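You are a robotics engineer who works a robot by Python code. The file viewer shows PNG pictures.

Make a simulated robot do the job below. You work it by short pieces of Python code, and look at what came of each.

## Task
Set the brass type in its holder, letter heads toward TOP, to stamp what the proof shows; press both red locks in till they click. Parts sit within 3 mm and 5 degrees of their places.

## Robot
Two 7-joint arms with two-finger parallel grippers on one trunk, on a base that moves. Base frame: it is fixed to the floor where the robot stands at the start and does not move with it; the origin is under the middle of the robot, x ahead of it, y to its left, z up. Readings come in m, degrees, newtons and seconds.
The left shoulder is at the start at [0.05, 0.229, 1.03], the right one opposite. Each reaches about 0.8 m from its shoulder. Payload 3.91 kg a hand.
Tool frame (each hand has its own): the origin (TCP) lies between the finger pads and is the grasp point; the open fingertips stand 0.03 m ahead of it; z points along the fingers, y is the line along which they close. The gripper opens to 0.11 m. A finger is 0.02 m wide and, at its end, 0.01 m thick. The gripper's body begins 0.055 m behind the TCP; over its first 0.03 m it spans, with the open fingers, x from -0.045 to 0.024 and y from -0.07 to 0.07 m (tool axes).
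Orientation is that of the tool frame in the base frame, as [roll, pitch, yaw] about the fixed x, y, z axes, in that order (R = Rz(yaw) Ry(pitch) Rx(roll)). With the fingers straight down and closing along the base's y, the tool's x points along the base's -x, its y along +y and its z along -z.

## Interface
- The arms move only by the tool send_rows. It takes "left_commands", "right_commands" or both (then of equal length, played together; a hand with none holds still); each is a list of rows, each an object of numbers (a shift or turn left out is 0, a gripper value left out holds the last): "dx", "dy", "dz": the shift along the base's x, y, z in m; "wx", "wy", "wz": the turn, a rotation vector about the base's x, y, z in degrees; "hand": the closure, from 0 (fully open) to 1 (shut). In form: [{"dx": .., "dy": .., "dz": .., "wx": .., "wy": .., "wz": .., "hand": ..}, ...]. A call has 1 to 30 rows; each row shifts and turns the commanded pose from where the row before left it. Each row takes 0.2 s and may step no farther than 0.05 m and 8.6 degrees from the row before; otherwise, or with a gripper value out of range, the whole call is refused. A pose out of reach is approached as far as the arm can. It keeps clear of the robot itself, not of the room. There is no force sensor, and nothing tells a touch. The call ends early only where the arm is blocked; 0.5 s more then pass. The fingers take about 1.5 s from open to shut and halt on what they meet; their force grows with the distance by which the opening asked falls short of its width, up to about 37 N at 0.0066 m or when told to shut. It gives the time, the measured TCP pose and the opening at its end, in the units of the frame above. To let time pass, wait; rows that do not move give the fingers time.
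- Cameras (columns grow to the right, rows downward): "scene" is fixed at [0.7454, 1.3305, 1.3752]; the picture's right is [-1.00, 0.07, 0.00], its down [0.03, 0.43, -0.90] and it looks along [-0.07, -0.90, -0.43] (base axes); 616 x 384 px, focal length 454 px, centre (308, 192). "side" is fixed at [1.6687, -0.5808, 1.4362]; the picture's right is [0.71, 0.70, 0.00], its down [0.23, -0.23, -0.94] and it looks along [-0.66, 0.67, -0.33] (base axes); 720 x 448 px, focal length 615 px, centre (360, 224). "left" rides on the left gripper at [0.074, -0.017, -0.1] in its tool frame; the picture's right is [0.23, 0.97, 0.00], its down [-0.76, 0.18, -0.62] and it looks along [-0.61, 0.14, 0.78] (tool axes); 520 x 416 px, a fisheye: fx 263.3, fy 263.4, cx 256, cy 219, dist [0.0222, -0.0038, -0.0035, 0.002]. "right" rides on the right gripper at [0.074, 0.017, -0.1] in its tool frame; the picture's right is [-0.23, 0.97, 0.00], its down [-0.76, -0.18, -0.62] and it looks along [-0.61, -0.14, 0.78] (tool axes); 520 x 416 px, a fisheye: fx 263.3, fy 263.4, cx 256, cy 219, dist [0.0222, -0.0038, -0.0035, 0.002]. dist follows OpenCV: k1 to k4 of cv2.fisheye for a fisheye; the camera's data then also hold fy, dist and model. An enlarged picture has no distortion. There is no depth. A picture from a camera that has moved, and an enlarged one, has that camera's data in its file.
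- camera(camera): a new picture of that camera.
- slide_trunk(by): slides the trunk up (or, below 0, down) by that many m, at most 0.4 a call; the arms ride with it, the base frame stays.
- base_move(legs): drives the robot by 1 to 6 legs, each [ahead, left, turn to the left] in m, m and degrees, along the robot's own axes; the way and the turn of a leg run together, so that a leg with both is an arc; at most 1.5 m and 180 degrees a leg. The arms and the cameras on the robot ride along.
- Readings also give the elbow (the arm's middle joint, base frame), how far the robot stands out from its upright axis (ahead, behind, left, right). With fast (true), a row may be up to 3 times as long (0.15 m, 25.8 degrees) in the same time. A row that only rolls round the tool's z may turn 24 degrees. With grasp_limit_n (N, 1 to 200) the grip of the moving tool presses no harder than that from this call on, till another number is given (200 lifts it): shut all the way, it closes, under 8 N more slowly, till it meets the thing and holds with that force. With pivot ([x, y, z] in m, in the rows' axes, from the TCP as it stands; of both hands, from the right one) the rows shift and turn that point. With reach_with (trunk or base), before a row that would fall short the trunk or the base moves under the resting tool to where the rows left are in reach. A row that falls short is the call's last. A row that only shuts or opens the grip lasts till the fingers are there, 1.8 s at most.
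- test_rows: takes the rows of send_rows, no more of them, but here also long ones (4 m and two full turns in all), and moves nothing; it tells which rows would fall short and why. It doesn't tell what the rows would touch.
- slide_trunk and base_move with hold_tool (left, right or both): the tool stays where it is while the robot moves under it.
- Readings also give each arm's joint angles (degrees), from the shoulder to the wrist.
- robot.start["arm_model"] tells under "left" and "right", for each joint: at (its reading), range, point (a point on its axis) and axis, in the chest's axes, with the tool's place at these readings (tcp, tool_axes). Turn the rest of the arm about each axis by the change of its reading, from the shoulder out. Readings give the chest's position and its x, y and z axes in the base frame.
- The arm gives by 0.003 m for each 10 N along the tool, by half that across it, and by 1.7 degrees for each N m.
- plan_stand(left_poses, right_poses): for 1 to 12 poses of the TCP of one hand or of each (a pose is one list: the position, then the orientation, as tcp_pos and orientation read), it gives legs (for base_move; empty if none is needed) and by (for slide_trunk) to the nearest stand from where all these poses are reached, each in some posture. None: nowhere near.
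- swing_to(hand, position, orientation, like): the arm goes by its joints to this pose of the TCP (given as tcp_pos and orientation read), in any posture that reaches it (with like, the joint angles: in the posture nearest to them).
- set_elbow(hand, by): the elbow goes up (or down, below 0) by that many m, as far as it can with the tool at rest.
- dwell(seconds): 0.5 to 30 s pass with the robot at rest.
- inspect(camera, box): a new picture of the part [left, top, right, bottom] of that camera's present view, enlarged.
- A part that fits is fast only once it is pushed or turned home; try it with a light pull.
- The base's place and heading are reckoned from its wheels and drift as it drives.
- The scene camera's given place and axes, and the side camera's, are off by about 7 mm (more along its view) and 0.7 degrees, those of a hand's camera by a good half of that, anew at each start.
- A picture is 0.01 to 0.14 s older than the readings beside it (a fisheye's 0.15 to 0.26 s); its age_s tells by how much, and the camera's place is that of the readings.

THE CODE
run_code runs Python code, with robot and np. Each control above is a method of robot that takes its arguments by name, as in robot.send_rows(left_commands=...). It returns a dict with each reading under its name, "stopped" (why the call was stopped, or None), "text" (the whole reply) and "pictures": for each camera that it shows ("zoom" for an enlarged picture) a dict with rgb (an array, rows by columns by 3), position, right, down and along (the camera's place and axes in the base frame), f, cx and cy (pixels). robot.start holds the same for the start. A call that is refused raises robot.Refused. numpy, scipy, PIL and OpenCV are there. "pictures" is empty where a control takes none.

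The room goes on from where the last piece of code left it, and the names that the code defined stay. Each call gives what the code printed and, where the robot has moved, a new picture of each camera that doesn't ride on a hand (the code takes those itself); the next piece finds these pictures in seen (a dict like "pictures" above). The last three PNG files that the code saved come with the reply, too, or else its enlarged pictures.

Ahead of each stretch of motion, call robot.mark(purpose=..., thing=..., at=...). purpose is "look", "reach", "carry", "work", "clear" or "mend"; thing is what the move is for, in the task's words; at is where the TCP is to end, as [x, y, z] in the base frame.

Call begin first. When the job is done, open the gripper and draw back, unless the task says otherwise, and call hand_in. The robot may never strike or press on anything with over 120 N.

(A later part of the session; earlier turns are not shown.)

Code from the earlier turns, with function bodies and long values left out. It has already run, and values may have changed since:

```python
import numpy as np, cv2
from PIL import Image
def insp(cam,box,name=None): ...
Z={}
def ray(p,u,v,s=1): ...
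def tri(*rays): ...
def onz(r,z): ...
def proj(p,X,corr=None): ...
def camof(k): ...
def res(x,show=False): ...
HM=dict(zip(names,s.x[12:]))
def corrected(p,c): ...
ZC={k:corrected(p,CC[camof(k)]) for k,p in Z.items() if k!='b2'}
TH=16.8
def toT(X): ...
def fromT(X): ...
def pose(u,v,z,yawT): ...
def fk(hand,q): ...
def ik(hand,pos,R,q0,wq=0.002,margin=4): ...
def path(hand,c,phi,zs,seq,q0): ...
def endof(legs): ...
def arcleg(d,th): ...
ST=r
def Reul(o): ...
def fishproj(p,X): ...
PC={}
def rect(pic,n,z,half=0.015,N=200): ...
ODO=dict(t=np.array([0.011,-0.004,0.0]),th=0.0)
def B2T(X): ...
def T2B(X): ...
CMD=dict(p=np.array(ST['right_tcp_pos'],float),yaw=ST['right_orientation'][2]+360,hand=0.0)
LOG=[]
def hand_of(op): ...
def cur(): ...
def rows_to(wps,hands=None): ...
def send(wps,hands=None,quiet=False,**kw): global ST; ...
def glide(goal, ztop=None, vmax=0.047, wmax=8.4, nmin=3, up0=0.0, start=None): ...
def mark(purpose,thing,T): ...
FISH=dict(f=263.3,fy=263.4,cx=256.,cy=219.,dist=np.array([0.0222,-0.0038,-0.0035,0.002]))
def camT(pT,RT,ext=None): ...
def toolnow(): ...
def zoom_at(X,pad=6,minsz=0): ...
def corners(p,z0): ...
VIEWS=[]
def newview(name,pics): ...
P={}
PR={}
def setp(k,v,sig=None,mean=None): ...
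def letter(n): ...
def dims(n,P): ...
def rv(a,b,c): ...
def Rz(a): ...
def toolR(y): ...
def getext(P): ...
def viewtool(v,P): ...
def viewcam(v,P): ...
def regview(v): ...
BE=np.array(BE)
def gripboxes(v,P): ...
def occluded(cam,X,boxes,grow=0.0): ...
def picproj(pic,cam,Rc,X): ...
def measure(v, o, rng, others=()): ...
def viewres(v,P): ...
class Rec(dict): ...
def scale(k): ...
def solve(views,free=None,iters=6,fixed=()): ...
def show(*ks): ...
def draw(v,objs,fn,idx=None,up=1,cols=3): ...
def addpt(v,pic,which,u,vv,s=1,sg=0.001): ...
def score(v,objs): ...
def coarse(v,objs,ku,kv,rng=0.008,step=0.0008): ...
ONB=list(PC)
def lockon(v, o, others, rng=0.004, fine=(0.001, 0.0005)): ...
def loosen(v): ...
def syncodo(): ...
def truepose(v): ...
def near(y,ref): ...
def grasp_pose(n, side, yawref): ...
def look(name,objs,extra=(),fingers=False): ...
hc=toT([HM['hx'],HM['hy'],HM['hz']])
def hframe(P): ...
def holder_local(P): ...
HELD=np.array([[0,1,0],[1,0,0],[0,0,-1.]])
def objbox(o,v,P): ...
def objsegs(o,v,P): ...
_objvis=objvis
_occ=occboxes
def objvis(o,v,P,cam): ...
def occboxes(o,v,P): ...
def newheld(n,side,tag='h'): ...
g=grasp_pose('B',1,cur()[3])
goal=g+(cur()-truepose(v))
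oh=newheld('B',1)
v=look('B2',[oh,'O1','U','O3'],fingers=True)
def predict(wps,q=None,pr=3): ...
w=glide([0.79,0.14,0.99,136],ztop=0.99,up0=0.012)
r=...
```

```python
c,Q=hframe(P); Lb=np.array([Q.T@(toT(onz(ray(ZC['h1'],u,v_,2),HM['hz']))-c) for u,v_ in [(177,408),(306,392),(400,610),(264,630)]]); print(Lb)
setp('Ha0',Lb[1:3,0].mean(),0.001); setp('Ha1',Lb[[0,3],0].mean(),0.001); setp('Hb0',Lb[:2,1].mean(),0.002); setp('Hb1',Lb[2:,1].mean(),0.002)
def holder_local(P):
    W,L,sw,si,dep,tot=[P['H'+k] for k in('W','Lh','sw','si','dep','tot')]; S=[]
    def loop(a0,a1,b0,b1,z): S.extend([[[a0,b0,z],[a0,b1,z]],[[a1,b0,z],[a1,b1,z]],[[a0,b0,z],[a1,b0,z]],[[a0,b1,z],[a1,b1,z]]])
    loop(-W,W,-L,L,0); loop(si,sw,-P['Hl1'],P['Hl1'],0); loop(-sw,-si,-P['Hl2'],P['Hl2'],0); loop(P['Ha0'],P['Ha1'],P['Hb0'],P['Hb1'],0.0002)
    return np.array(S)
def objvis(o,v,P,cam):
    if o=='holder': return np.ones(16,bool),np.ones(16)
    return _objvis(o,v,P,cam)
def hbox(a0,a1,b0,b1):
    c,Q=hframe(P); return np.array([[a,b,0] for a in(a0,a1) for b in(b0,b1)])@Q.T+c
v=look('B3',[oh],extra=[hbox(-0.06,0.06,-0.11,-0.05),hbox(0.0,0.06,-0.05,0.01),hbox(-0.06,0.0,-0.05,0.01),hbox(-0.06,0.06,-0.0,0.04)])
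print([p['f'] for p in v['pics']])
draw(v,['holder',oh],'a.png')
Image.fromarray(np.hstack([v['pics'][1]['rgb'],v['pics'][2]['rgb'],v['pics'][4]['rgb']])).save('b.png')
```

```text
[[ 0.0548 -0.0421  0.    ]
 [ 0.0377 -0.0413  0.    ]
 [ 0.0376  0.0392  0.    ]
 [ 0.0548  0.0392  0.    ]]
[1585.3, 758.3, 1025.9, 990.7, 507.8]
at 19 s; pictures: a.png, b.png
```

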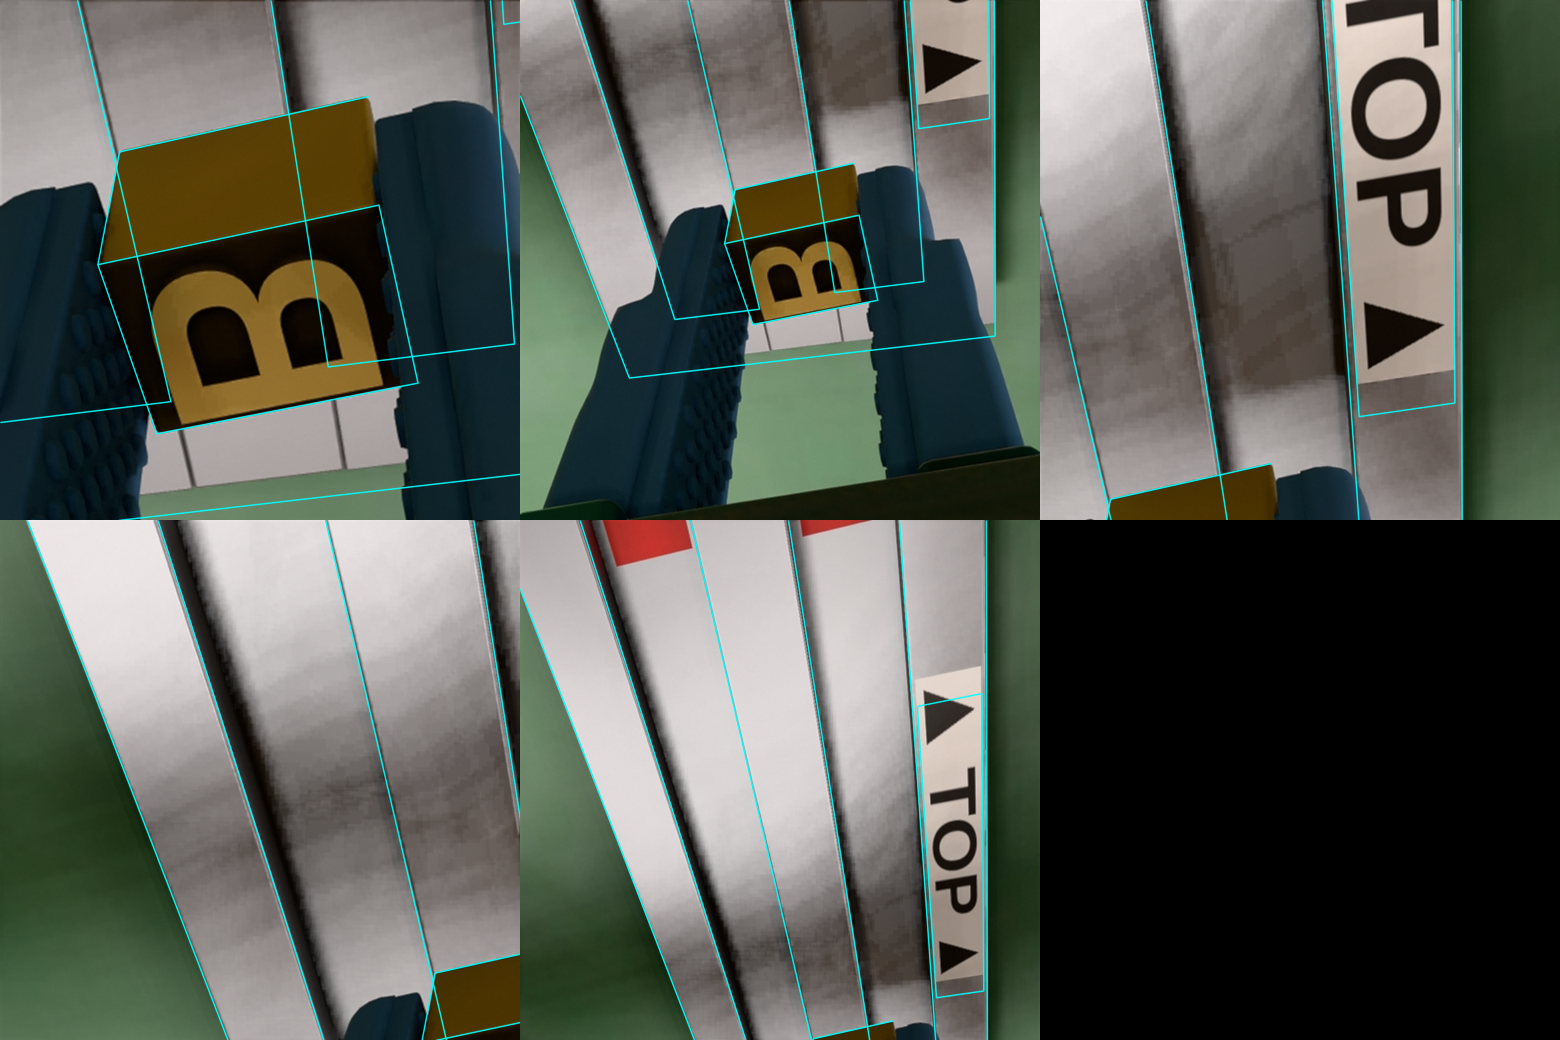

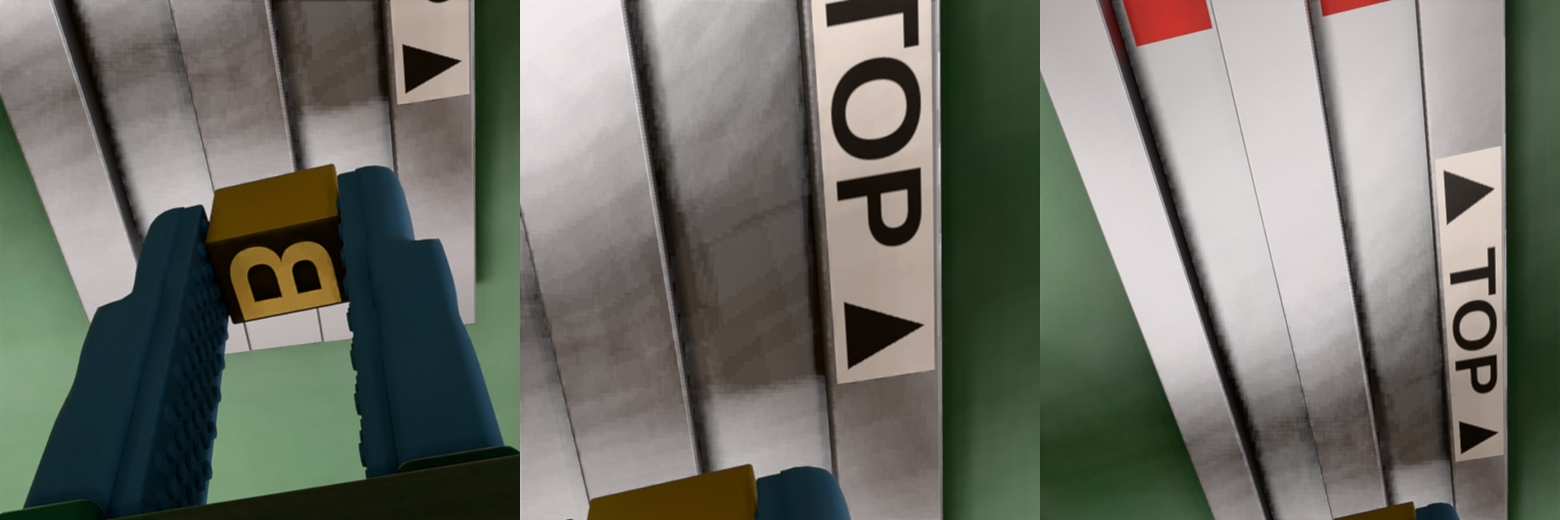

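```python
pz=robot.inspect(camera='right',box=[110,0,320,30])['pictures']['zoom']; v['pics'].append(pz)
P['holder.v']+=0.006; PR['holder.v']=(P['holder.v'],0.005)
def lockholder(v,others,rng=0.002):
    ks=['holder.u','holder.v','holder.th','holder.z']; keep={k:P[k] for k in ks}; keeppr={k:PR[k] for k in ks}
    if rng>0: coarse(v,['holder'],'holder.u','holder.v',rng,0.0005)
    m=v['meas']; pts=v['pts']; v['meas']={}; v['pts']=[]
    for k in ks: PR[k]=(P[k],0.5 if k.endswith('th') else 0.001)
    for g in (0.0015,0.001,0.0007):
        measure(v,'holder',g,others); solve([v],free=lambda k:k in keep,iters=4)
    measure(v,'holder',0.0006,others); m['holder']=v['meas']['holder']; v['meas']=m; v['pts']=pts; P.update(keep); PR.update(keeppr)
lockon(v,oh,[],rng=0); lockholder(v,[oh])
print(solve(VIEWS,iters=15)); lockholder(v,[oh],0);print(solve(VIEWS,iters=15))
def showh(): show('holder.u','holder.v','holder.z','holder.th'); show('HW','HLh','Hsw','Hsi','Hl1','Hl2','Ha0','Ha1','Hb0','Hb1')
showh(); show(*[oh+'.'+a for a in('u','v','z','rx','ry','rz')]); show(*['B3.'+a for a in('x','y','z','rx','ry','rz')]); show('s1.u','s1.v','s1.th','zb','d','h','wB')
draw(v,['holder',oh],'a.png')
```

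```text
[0.2, 0.22, 0.24, 0.17, 0.2]
[0.2, 0.22, 0.24, 0.17, 0.2]
holder.u 944.39(2.67)  holder.v -112.85(2.14)  holder.z 897.51(1.37)  holder.th 0.46(0.38)
HW 56.04(0.34)  HLh 107.99(0.50)  Hsw 36.43(0.22)  Hsi 11.02(0.07)  Hl1 86.00(1.00)  Hl2 88.50(1.00)  Ha0 37.66(0.23)  Ha1 54.74(0.34)  Hb0 -41.46(1.39)  Hb1 38.91(1.39)
B@h.u -2.28(0.37)  B@h.v -0.09(0.16)  B@h.z 31.60(0.70)  B@h.rx 0.01(0.28)  B@h.ry -0.18(0.16)  B@h.rz -0.00(0.22)
B3.x 0.00(0.70)  B3.y 0.01(0.69)  B3.z 0.02(0.68)  B3.rx -0.05(0.08)  B3.ry 0.10(0.09)  B3.rz -0.02(0.29)
s1.u -0.86(2.09)  s1.v 3.64(2.99)  s1.th -0.85(0.27)  zb 884.36(0.85)  d 23.92(0.06)  h 21.50(0.08)  wB 17.76(0.05)
at 19 s; pictures: a.png
```

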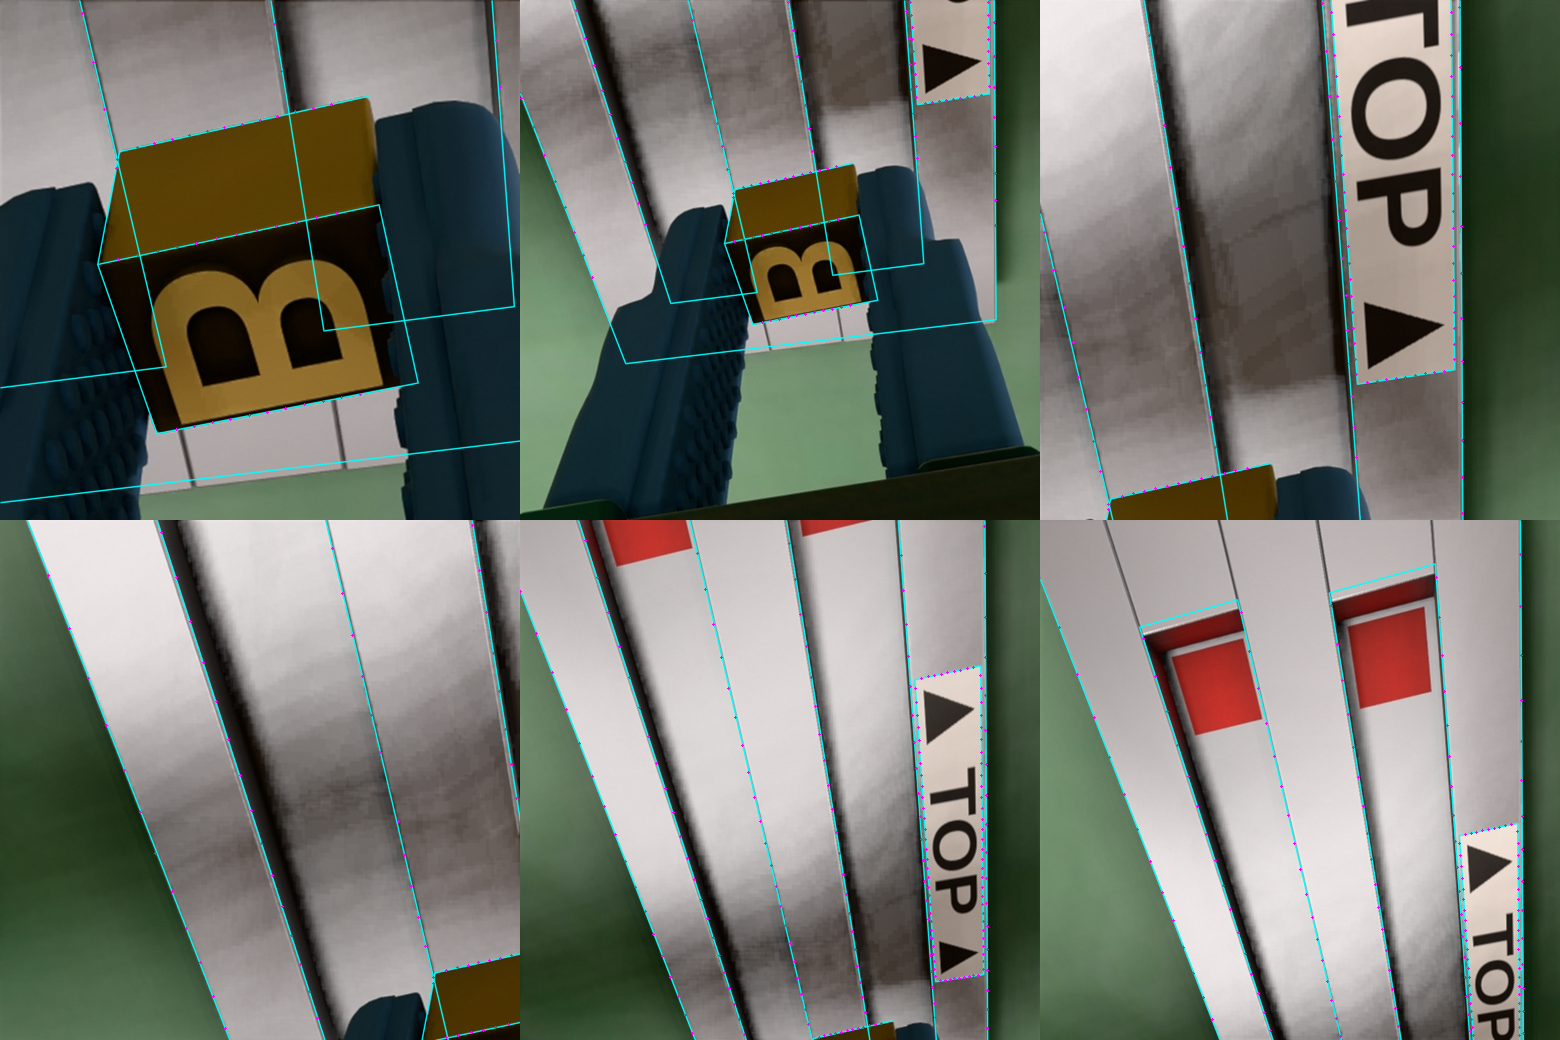

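```python
P['holder.v']-=0.0013; setp('Hb0',-0.0402,0.001); setp('Hb1',0.0402,0.001)
for i in range(2):
    measure(v,'holder',0.0009,[oh]); print(solve(VIEWS,iters=15))
showh(); m=v['meas']['holder']; print(np.bincount(m[:,0].astype(int),minlength=16))
draw(v,['holder',oh],'a.png',idx=[0,1,5])
syncodo(); print(cur(),truepose(v))
```

```text
[0.2, 0.22, 0.24, 0.17, 0.2]
[0.2, 0.22, 0.24, 0.17, 0.19]
holder.u 944.59(2.67)  holder.v -113.95(1.81)  holder.z 897.51(1.09)  holder.th 0.47(0.38)
HW 56.05(0.20)  HLh 107.99(0.44)  Hsw 36.43(0.13)  Hsi 11.01(0.05)  Hl1 85.96(0.54)  Hl2 88.47(0.55)  Ha0 37.67(0.14)  Ha1 54.75(0.19)  Hb0 -40.19(0.36)  Hb1 40.18(0.44)
[23 23  8  0 24 24  0 14 26 24  0 14 30 30  9  9]
[ 0.9552 -0.1548  0.985  95.029 ] [ 0.9554 -0.1551  0.9835 95.0831]
at 19 s; pictures: a.png
```

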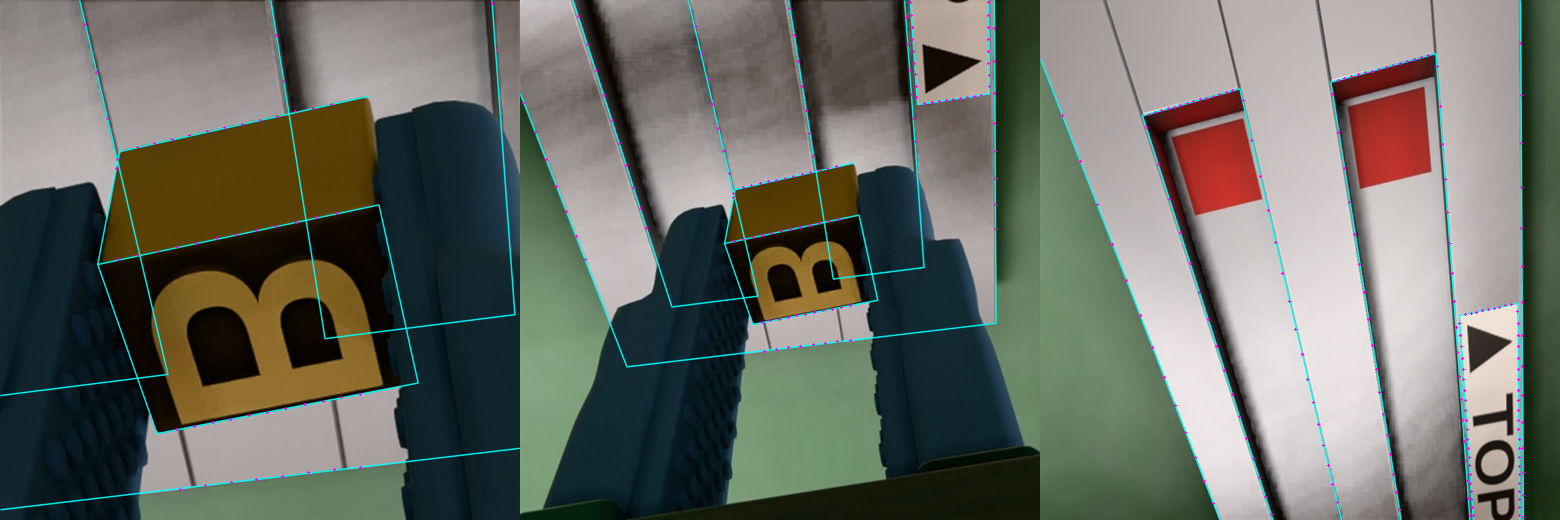

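```python
cam,Rc=viewcam(v,P); pz=v['pics'][5]; c,Q=hframe(P)
def backH(v,pic,u,vv,z=0):
    cam,Rc=viewcam(v,P); c,Q=hframe(P); d=Rc.T@[(u-pic['cx'])/pic['f'],(vv-pic['cy'])/pic['f'],1]; X=cam+d*(c[2]+z-cam[2])/d[2]; return Q.T@(X-c)*1e3
for u,vv in [(132,137),(204,119),(222,199),(155,215),(308,104),(385,87),(391,171),(320,189)]: print(backH(v,pz,u,vv,-0.0098))
_viewcam=viewcam; _grip=gripboxes
def viewcam(v,P):
    if 'fix' in v:
        k=v['fix']+'.'; return v['o']+[P[k+'x'],P[k+'y'],P[k+'z']],v['Rc']@rv(P[k+'rx'],P[k+'ry'],P[k+'rz']).T
    return _viewcam(v,P)
def gripboxes(v,P): return [] if 'fix' in v else _grip(v,P)
def fixview(name,which,pics):
    p=ZC['S' if which=='S' else 'D']
    if which+'.x' not in P:
        for a in 'xyz': setp(which+'.'+a,0,0.006); setp(which+'.r'+a,0,0.4)
    return dict(name=name,fix=which,o=toT(p['position']),Rc=np.array([toT(p[a]) for a in('right','down','along')]),pics=pics,meas={},pts=[])
vs=fixview('S0','S',[Z[k] for k in('s1','s2','s3','s4','s5','s6','hs')])
ALL=list(PC)
for o in ALL: lockon(vs,o,ALL,rng=0.002,fine=(0.0012,0.0008))
P['holder.v']-=0.0044; measure(vs,'holder',0.001); P['holder.v']+=0.0044
VIEWS.append(vs); print(solve(VIEWS,iters=15))
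for o in ALL: lockon(vs,o,ALL,rng=0,fine=(0.0008,))
measure(vs,'holder',0.0008); print(solve(VIEWS,iters=15))
show(*[k for k in P if k[0]=='w']); show('d','h','hs','hl','dl','zb'); showh(); show(*['S.'+a for a in('x','y','z','rx','ry','rz')])
LINE={1:['B','O1','O3','K2','sp2','F','A2','I','R','lock1'],2:['T','H','A1','N','K1','sp1','Y','O2','U','lock2']}
for l in (1,2): print(l,2*P['Hl%d'%l]*1e3,sum(P['w'+letter(n)] for n in LINE[l])*1e3)
draw(vs,ALL,'a.png',idx=[0,2,3,4],cols=2)
```

```text
[-33.703  87.37   -9.8  ]
[-13.6484  87.1645  -9.8   ]
[-13.9416  73.3338  -9.8   ]
[-33.8881  73.4463  -9.8   ]
[13.7897 85.2268 -9.8   ]
[33.7451 84.7133 -9.8   ]
[33.4629 70.951  -9.8   ]
[13.6081 70.845  -9.8   ]
[0.21, 0.24, 0.24, 0.17, 0.2, 0.17]
[0.2, 0.25, 0.24, 0.16, 0.19, 0.15]
wE 15.19(0.38)  wC 18.67(0.35)  wI 11.80(0.16)  wL 15.20(0.37)  wA 18.68(0.26)  wP 16.72(0.11)  wH 17.20(0.13)  wlock 15.16(0.15)  wF 15.16(0.06)  wU 17.30(0.05)  wT 17.18(0.08)  wO 19.37(0.04)  wB 17.73(0.04)  wK 18.61(0.13)  wN 16.70(0.25)  wR 17.81(0.20)  wsp 12.52(0.19)  wY 18.19(0.12)
d 23.86(0.04)  h 21.51(0.06)  hs 19.57(0.29)  hl 24.71(0.32)  dl 22.49(0.23)  zb 884.29(0.78)
holder.u 945.35(1.15)  holder.v -114.18(1.15)  holder.z 898.94(0.81)  holder.th 0.30(0.13)
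HW 55.79(0.08)  HLh 108.02(0.19)  Hsw 36.29(0.05)  Hsi 10.94(0.03)  Hl1 85.12(0.21)  Hl2 87.61(0.21)  Ha0 37.49(0.06)  Ha1 54.51(0.08)  Hb0 -40.51(0.17)  Hb1 39.53(0.19)
S.x 0.25(1.60)  S.y -0.65(1.21)  S.z -0.58(0.95)  S.rx 0.01(0.03)  S.ry 0.05(0.04)  S.rz 0.00(0.12)
1 170.23484534082894 166.19195518542787
2 175.21193783121362 170.90234686190027
at 19 s; pictures: a.png
```

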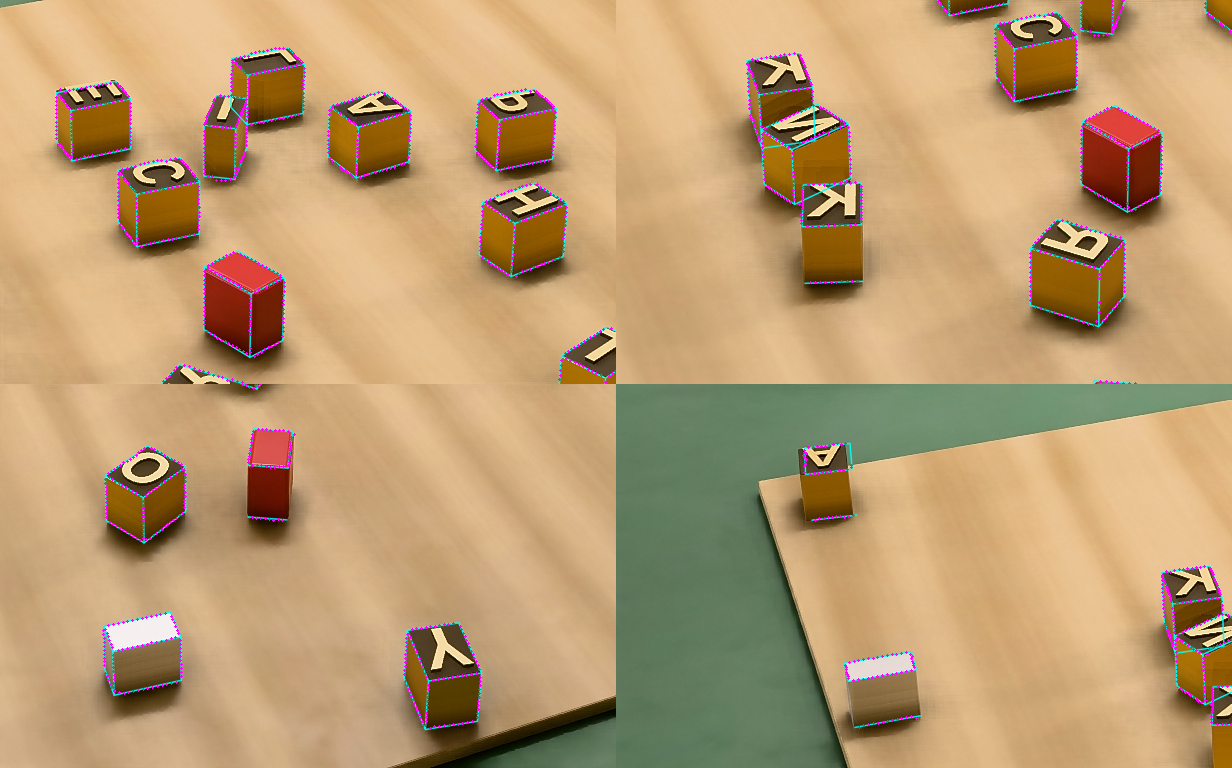

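```python
for k in('holder','A2','sp2'): vs['meas'].pop(k)
print(solve(VIEWS,iters=15)); show(*[k for k in P if k[0]=='w']); show('d','h','hs','hl','dl','zb'); showh(); syncodo()
def place_of(n):
    for l in (1,2):
        if n in LINE[l]:
            i=LINE[l].index(n); L=P['Hl%d'%l]; a=(P['Hsw']+P['Hsi'])/2*(1 if l==1 else -1)
            if i==9: return np.array([a,L-0.0086])
            return np.array([a,-L+sum(P['w'+letter(m)] for m in LINE[l][:i])+P['w'+letter(n)]/2+0.0005+0.00028*i])
def heldH(v,oh):
    # bottom centre of the held piece in the holder's frame (z from the holder's top), its turn and its tilts
    c,R,D=objbox(oh,v,P); h,Q=hframe(P); Rr=Q.T@R; y=np.degrees(np.arctan2(Rr[1,0],Rr[0,0])); y=(y+90)%180-90
    return np.r_[Q.T@(c-R[:,2]*D[2]/2-h),y],np.degrees(Rr[:2,2])
def cmd_for(v,oh,a,b,z):
    now,_=heldH(v,oh); h,Q=hframe(P); d=Q@(np.array([a,b,z])-now[:3])
    base=np.r_[B2T(v['cmd']['p']),v['cmd']['yaw']-TH+ODO['th']]
    return base+np.r_[d,-now[3]]
def rep(v,oh,n):
    now,t=heldH(v,oh); a,b=place_of(n); print('%s off its place: across %.2f along %.2f, bottom over the top %.2f mm, turn %.2f, tilt'%(n,(now[0]-a)*1e3,(now[1]-b)*1e3,now[2]*1e3,now[3]),np.round(t,2),' true-cmd',np.round((truepose(v)-cur())*[1e3,1e3,1e3,1],2))
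rep(v,oh,'B'); a,b=place_of('B'); goal=cmd_for(v,oh,a,b+0.003,0.004); print(goal)
mark('carry','brass type B',cmd_for(v,oh,a,b,-0.0098))
send(glide(goal))
def holderboxes(side):
    c,Q=hframe(P); b=(Q.T@(cur()[:3]-c))[1]; out=[]
    for b0,b1 in ((-0.05,0.0),(0.0,0.045),(0.045,0.09)):
        lo,hi=sorted([b+side*b0,b+side*b1]); lo=max(lo,-0.112); hi=min(hi,0.112)
        if hi-lo>0.012: out+= [hbox(-0.06,0.0,lo,hi),hbox(0.0,0.06,lo,hi)]
    return out
v=look('B4',[oh],extra=holderboxes(1))
lockon(v,oh,[],rng=0); lockholder(v,[oh]); print(solve(VIEWS,iters=10)); syncodo(); rep(v,oh,'B'); showh()
draw(v,['holder',oh],'a.png',idx=range(6))
```

```text
[0.2, 0.24, 0.24, 0.17, 0.19, 0.14]
wE 15.21(0.38)  wC 18.69(0.35)  wI 11.80(0.16)  wL 15.22(0.37)  wA 18.74(0.27)  wP 16.72(0.11)  wH 17.21(0.13)  wlock 15.16(0.15)  wF 15.17(0.06)  wU 17.31(0.05)  wT 17.19(0.08)  wO 19.38(0.04)  wB 17.74(0.05)  wK 18.63(0.13)  wN 16.72(0.25)  wR 17.81(0.20)  wsp 12.43(0.22)  wY 18.20(0.12)
d 23.88(0.05)  h 21.52(0.07)  hs 19.72(0.39)  hl 24.72(0.32)  dl 22.50(0.23)  zb 884.48(0.80)
holder.u 944.34(2.02)  holder.v -114.24(1.43)  holder.z 897.50(1.09)  holder.th 0.45(0.33)
HW 56.05(0.20)  HLh 107.99(0.44)  Hsw 36.43(0.13)  Hsi 11.01(0.05)  Hl1 85.96(0.54)  Hl2 88.47(0.55)  Ha0 37.66(0.14)  Ha1 54.75(0.19)  Hb0 -40.20(0.36)  Hb1 40.18(0.44)
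B off its place: across -13.33 along 33.14, bottom over the top 43.72 mm, turn 4.60, tilt [0.25 0.08]  true-cmd [ 0.19 -0.35 -1.48  0.06]
[ 0.9685 -0.1851  0.9453 90.4034]
t 19.7 cmd [ 0.9685 -0.1851  0.9453 90.4034] err mm [ 0.1  0.9 -2.2] ori [179.8, -0.1] 0.04 open 0.0232 elbow [ 0.6837 -0.1576  1.2302] q [97.0, 108.2, -122.5, 44.4, -72.3, 70.4, -91.8] chest z 1.2481  {"right joints allow a turn about the tool's z of": [270.0, -80.0]}
[0.2, 0.24, 0.24, 0.2, 0.16, 0.14, 0.23]
B off its place: across -0.45 along 3.90, bottom over the top 3.93 mm, turn 0.06, tilt [-0.1  -0.07]  true-cmd [-0.48  0.66 -1.48  0.11]
holder.u 944.28(1.98)  holder.v -114.00(1.35)  holder.z 897.55(0.96)  holder.th 0.46(0.27)
HW 56.05(0.19)  HLh 107.98(0.44)  Hsw 36.34(0.13)  Hsi 11.03(0.04)  Hl1 85.93(0.54)  Hl2 88.43(0.54)  Ha0 37.65(0.13)  Ha1 54.75(0.19)  Hb0 -40.16(0.36)  Hb1 40.18(0.43)
at 20 s; pictures: scene, side, a.png
```

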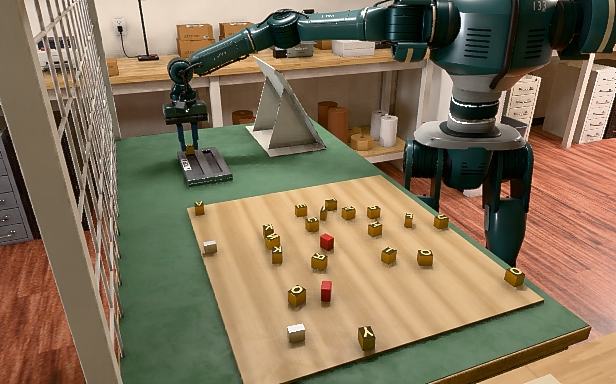

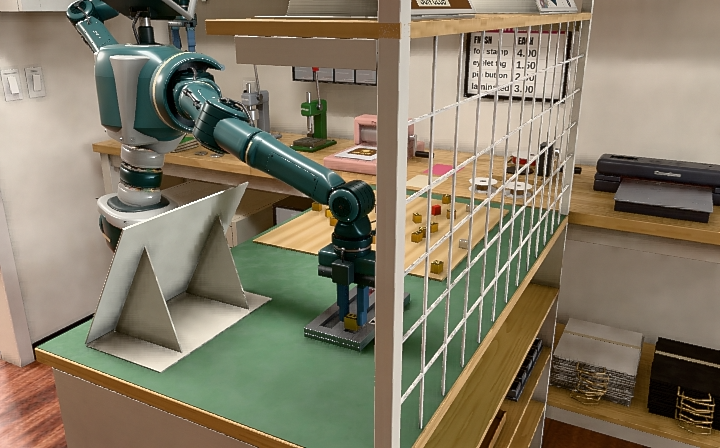

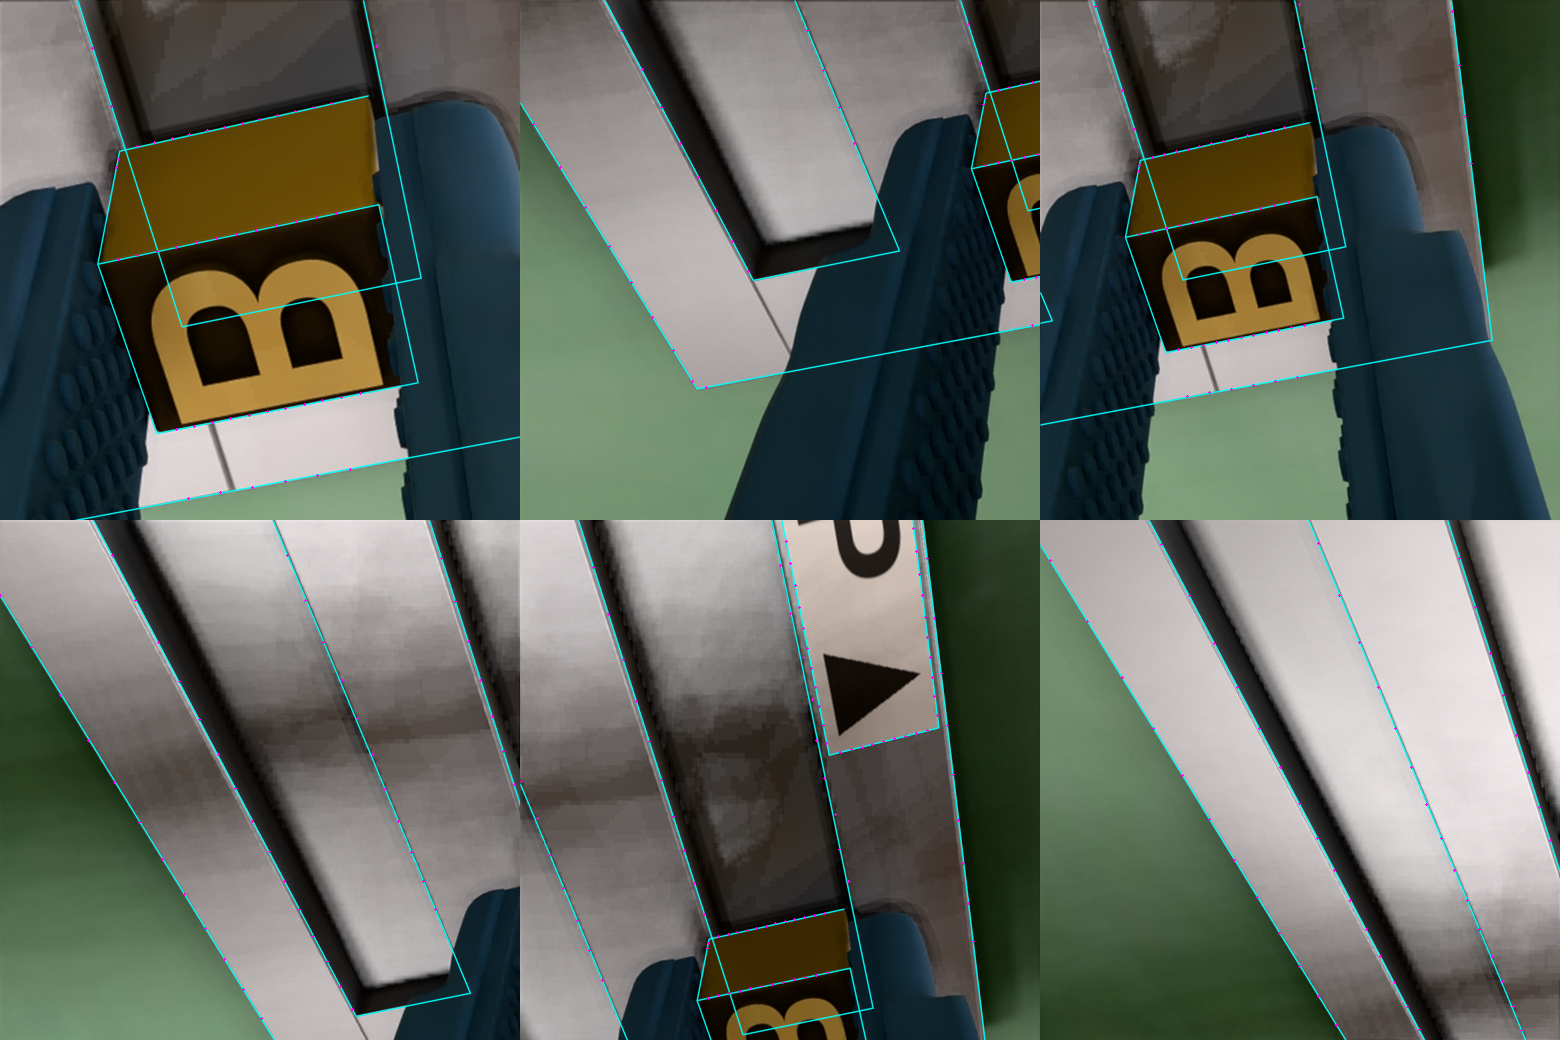

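```python
def insert(v,oh,n,zend=-0.0093,db=0.0):
    a,b=place_of(n); b+=db; now,_=heldH(v,oh); e=now[1]-b
    w=[cmd_for(v,oh,a,b+e*f,z) for f,z in ((0.9,max(0.002,now[2]*0.55)),(0.8,0.0005),(0.6,-0.0025),(0.3,-0.006),(0.05,zend+0.0007),(0,zend))]
    return send(w)
insert(v,oh,'B')
def lookplace(name,oh,side,pic='a.png',sets=(),nshow=3):
    v=look(name,[oh],extra=holderboxes(side)); oth=[oh,'holder']+SET
    lockon(v,oh,oth,rng=0); lockholder(v,oth,0.0015)
    for o in sets: lockon(v,o,oth,rng=0)
    r=solve(VIEWS[-8:],free=lambda k:k.startswith((name+'.',oh+'.')+tuple(o+'.' for o in sets)),iters=8); print('fit',r[-1])
    rep(v,oh,oh.split('@')[0]); show(*[oh+'.'+a for a in('u','v','z','rx','ry','rz')])
    if pic: draw(v,['holder',oh]+list(sets),pic,idx=range(nshow))
    return v
SET=[]
oh2=newheld('B',1,'h2')
for a in('u','v','z','rx','ry','rz'): setp(oh2+'.'+a,P[oh+'.'+a],PR[oh+'.'+a][1])
v=lookplace('B5',oh2,1)
```

```text
t 21.2 cmd [ 0.969  -0.189   0.932  90.3488] err mm [-1.4  0.6  0.3] ori [179.8, -0.2] 0.1 open 0.0232 elbow [ 0.6892 -0.1553  1.2252] q [100.3, 107.2, -128.6, 41.8, -69.5, 68.7, -93.8] chest z 1.2481  {"right joints allow a turn about the tool's z of": [270.0, -80.0]}
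fit 0.15
B off its place: across -0.71 along 0.06, bottom over the top -9.16 mm, turn 0.09, tilt [-0.14 -0.07]  true-cmd [-1.22  0.68 -1.34  0.17]
B@h2.u -2.17(0.17)  B@h2.v -0.08(0.40)  B@h2.z 31.55(0.27)  B@h2.rx 0.03(0.28)  B@h2.ry -0.17(0.18)  B@h2.rz -0.03(0.23)
at 21 s; pictures: scene, side, a.png
```

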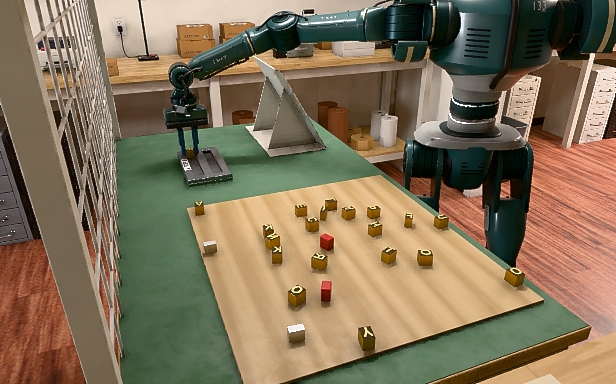

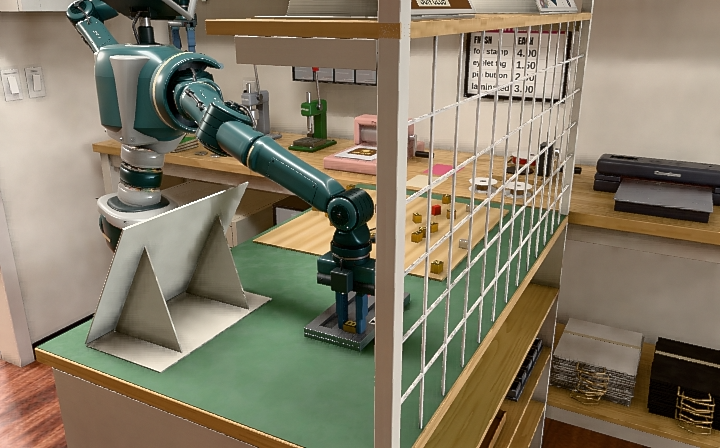

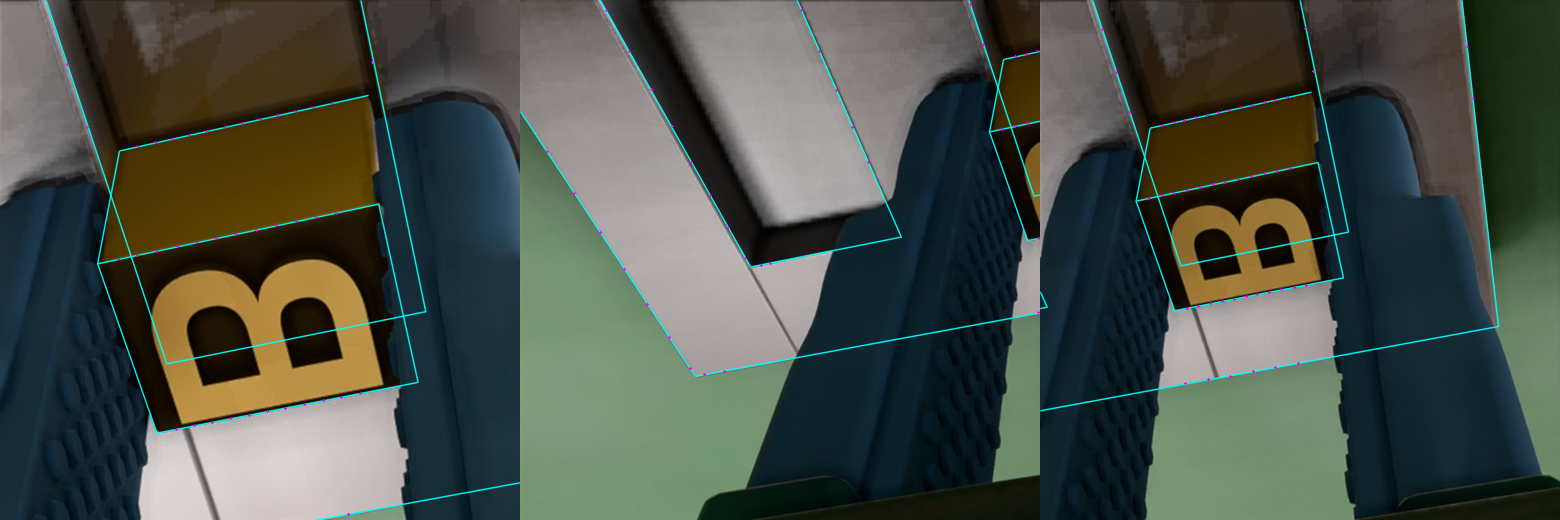

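```python
_send=send
def send(wps,hands=None,quiet=False,**kw):
    global ST
    rows,p,y=rows_to(wps,hands)
    for i in range(0,len(rows),30):
        r=robot.send_rows(right_commands=rows[i:i+30],**kw); ST=r
        if r['stopped']: break
    CMD['p']=p;CMD['yaw']=y
    for row in rows:
        if 'hand' in row: CMD['hand']=row['hand']
    LOG.append((p.copy(),y,r)); o=r['right_orientation']
    extra={k:v for k,v in r.items() if k not in robot.start and 'allow a turn' not in k}
    err=Rz(-TH)@(np.array(r['right_tcp_pos'])-p)*1e3
    print('t',r['clock'],'cmd',cur(),'err',np.round(err,1),'ori',o[:2],round((o[2]-y+180)%360-180,2),'open',r['right_opening'],'elbow',np.round(B2T(r['right_elbow']),3),'q',np.round(r['right_joint angles']),'chest z',r['chest position'][2],r['stopped'] or '',extra or '')
    if r['stopped'] or np.abs(err).max()>6: raise RuntimeError('stopped or off: '+r['text'])
    return r
def check(w):
    rows=rows_to(w)[0][:30]; t=robot.test_rows(right_commands=rows)['text']
    if 'every row is in reach' not in t: raise RuntimeError(t)
def thing(n):
    l=letter(n); return 'red lock' if l=='lock' else 'silver spacer' if l=='sp' else 'brass type '+l
def setdown(n,v,oh):
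    now,_=heldH(v,oh); o=n+'@s'; setp(o+'.u',now[0],0.0006); setp(o+'.v',now[1],0.001); setp(o+'.th',0,1.5); setp(o+'.z',0,0.0001); SET.append(o)
def release(n,op=0.036):
    c=cur(); mark('clear',thing(n),c+[0,0,0.02,0]); send([c],[hand_of(op)])
def gopick(n,side,yawref,op=0.036,ztop=0.985,up0=0.016):
    g=grasp_pose(n,side,yawref); w=glide(g+[0,0,0.024,0],ztop=ztop,up0=up0); check(w)
    mark('reach',thing(n),g); hs=[None]*len(w)
    if abs(hand_of(op)-CMD['hand'])>0.01: hs[len(w)//2]=hand_of(op)
    send(w,hs); return lookpick(n,side)
def lookpick(n,side,tag='p'):
    c=cur(); cam=dict(FISH,**camT(*toolnow(),getext(P))); nb=[]
    for m in ONB:
        X=np.array([P[m+'.u'],P[m+'.v'],0.9]); uv=fishproj(cam,X)[0]
        if m!=n and np.linalg.norm(X[:2]-c[:2])<0.13 and 40<uv[0]<480 and 25<uv[1]<235: nb.append((np.linalg.norm(X[:2]-c[:2]),m))
    objs=[n]+[m for _,m in sorted(nb)[:2]]
    v=look(n+tag,objs,fingers=True)
    for o in objs: lockon(v,o,ONB,rng=0.003)
    r=solve(VIEWS,iters=8); syncodo(); g=grasp_pose(n,side,c[3])
    print('fit',r[-1],objs,'pts',len(v['meas'][n]),'grasp-true',np.round((g-truepose(v))*[1e3,1e3,1e3,1],2),'true-cmd',np.round((truepose(v)-cur())*[1e3,1e3,1e3,1],2)); show('w'+letter(n),'d','h','zb','ex','ey','ez','erx','ery','erz')
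    draw(v,objs,'p.png',idx=[0,len(objs)]); return v
setdown('B',v,oh2); release('B')
P['O1.th']-=180; PR['O1.th']=(PR['O1.th'][0]-180,3)
v=gopick('O1',1,90)
```

```text
t 21.7 cmd [ 0.969  -0.189   0.932  90.3488] err [-1.6  0.2  0.2] ori [179.9, 0.1] 0.0 open 0.0366 elbow [ 0.688 -0.154  1.221] q [ 100.  107. -129.   42.  -70.   69.  -93.] chest z 1.2481  
t 26.1 cmd [ 0.645   0.493   0.9514 68.5022] err [-1.4  0.8  0.1] ori [179.8, 0.3] 0.35 open 0.0366 elbow [0.704 0.21  1.21 ] q [ 82.  35. -97.  75. -93.  78.  37.] chest z 1.2464  
fit 0.23 ['O1', 'T'] pts 70 grasp-true [ -0.05  -0.47 -22.76  -0.43] true-cmd [-0.8   0.73 -0.42  0.28]
wO 19.33(0.04)  d 23.84(0.04)  h 21.50(0.07)  zb 885.25(0.65)  ex -6.77(0.32)  ey 1.32(0.22)  ez 3.91(0.58)  erx 0.25(0.05)  ery 0.42(0.05)  erz 0.19(0.13)
at 26 s; pictures: scene, side, p.png
```

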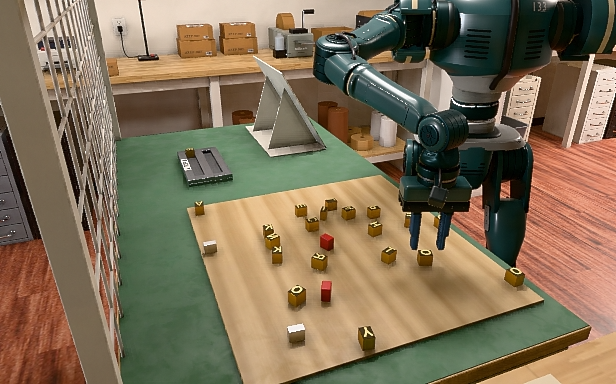

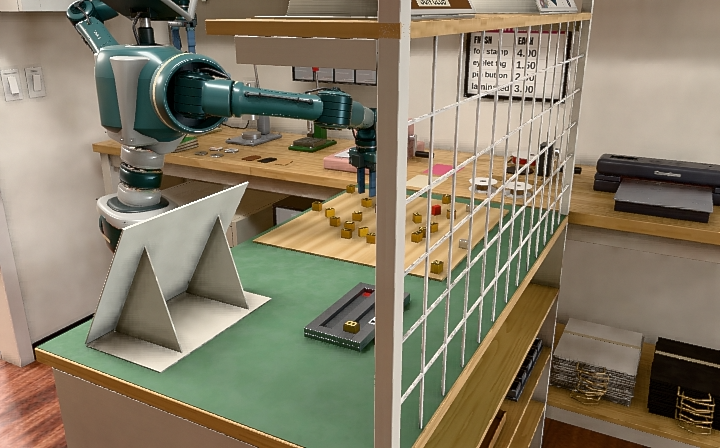

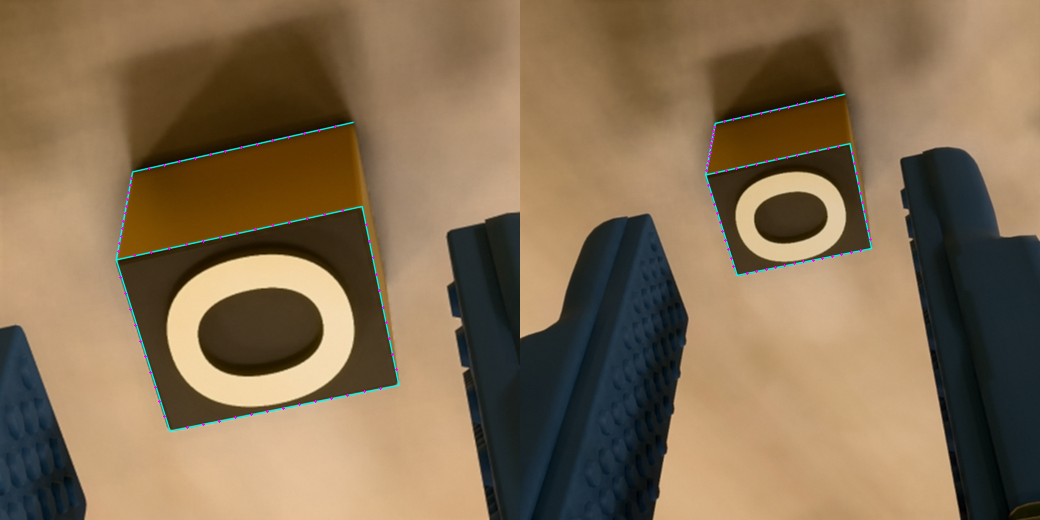

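```python
def gripboxes(v,P):
    if 'fix' in v: return []
    p,R=viewtool(v,P); h=max(v['op']/2,0.0128); out=[]
    for s in(-1,1):
        out.append((p+R@[0,s*(h+0.0055),-0.0005],R,np.array([0.0205,0.011,0.061])))
        out.append((p+R@[0,s*(h+0.009),-0.025],R,np.array([0.024,0.018,0.064])))
    out.append((p+R@[-0.0105,0,-0.085],R,np.array([0.073,0.15,0.064])))
    return out
def objvis(o,v,P,cam):
    if o=='holder': return np.ones(16,bool),np.ones(16)
    ok,w=_objvis(o,v,P,cam)
    if '@h' in o: ok=ok&~((BE[:,:,0].min(1)>0)&(BE[:,:,2].min(1)>0))  # top edge under the near finger
    return ok,w
def grab(n,side,v,force=20):
    g=grasp_pose(n,side,cur()[3]); goal=g+(cur()-truepose(v)); mark('reach',thing(n),g)
    w=glide(goal); r=send(w+[w[-1]],[None]*len(w)+[1.0],grasp_limit_n=force)
    if not 0.0205<r['right_opening']<0.0245: raise RuntimeError('odd opening')
    ONB.remove(n); return newheld(n,side)
BIAS={1:np.zeros(3),-1:np.zeros(3)}
def hoverpose(n,oh,side,yawref,db=0.004,z=0.0045):
    a,b=place_of(n); c,Q=hframe(P); yaw=near(P['holder.th']+90*side,yawref); D=dims(n,P)
    X=c+Q@[a,b+db,z+D[2]/2]-toolR(yaw)@[P[oh+'.u'],P[oh+'.v'],P[oh+'.z']]
    return np.r_[X-BIAS[side],yaw]
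def carry(n,oh,side,yawref,**kw):
    goal=hoverpose(n,oh,side,yawref,**kw); w=glide(goal,ztop=0.988,up0=0.012); check(w)
    mark('carry',thing(n),goal-[0,0.004,0.014,0]); send(w)
def lookhover(n,oh,side,tag='v',pic='a.png'):
    l=1 if n in LINE[1] else 2; i=LINE[l].index(n); sets=[m+'@s' for m in LINE[l][max(0,i-2):i] if m+'@s' in SET]
    v=look(n+tag,[oh]+sets,extra=holderboxes(side)); oth=[oh,'holder']+SET
    lockon(v,oh,oth,rng=0,fine=(0.0015,0.001,0.0005)); lockholder(v,oth,0.003)
    solve([v],free=lambda k:k.startswith((v['name']+'.',oh+'.')))
    for o in sets: lockon(v,o,oth,rng=0)
    r=solve(VIEWS,iters=8); syncodo(); print('fit',r[-1],{o:len(m) for o,m in v['meas'].items()})
    rep(v,oh,n); show(*[oh+'.'+a for a in('u','v','z','rx','ry','rz')])
    for o in sets:
        a,b=place_of(o[:-2]); print('  ',o,'across %.2f along %.2f turn %.1f'%((P[o+'.u']-a)*1e3,(P[o+'.v']-b)*1e3,P[o+'.th']))
    draw(v,['holder',oh]+sets,pic,idx=[0,1,len(sets)+3,len(sets)+4],cols=2); return v
BIAS[1]=np.array([-0.0006,0.0006,-0.0012])
oh=grab('O1',1,v); carry('O1',oh,1,90); v=lookhover('O1',oh,1)
```

```text
t 27.9 cmd [ 0.646   0.4921  0.9287 67.9731] err [-0.8 -0.3 -0.4] ori [179.8, 0.2] 0.28 open 0.0236 elbow [0.701 0.207 1.197] q [ 80.  34. -98.  73. -94.  75.  37.] chest z 1.2464  
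t 32.2 cmd [ 0.9687 -0.1672  0.947  90.42  ] err [-0.8 -0.3 -1. ] ori [179.8, 0.1] -0.07 open 0.0236 elbow [ 0.684 -0.16   1.234] q [  93.  108. -120.   49.  -73.   70.  -88.] chest z 1.2488  
fit 0.12 {'O1@h': 59, 'holder': 197, 'B@s': 18}
O1 off its place: across -0.72 along 5.15, bottom over the top 3.56 mm, turn -0.00, tilt [0.17 0.06]  true-cmd [-1.33  1.51 -1.45  0.03]
O1@h.u -1.41(0.29)  O1@h.v 0.11(0.13)  O1@h.z 32.52(0.54)  O1@h.rx 0.20(0.22)  O1@h.ry 0.11(0.18)  O1@h.rz 0.05(0.22)
   B@s across -0.76 along -0.19 turn 0.1
at 32 s; pictures: scene, side, a.png
```

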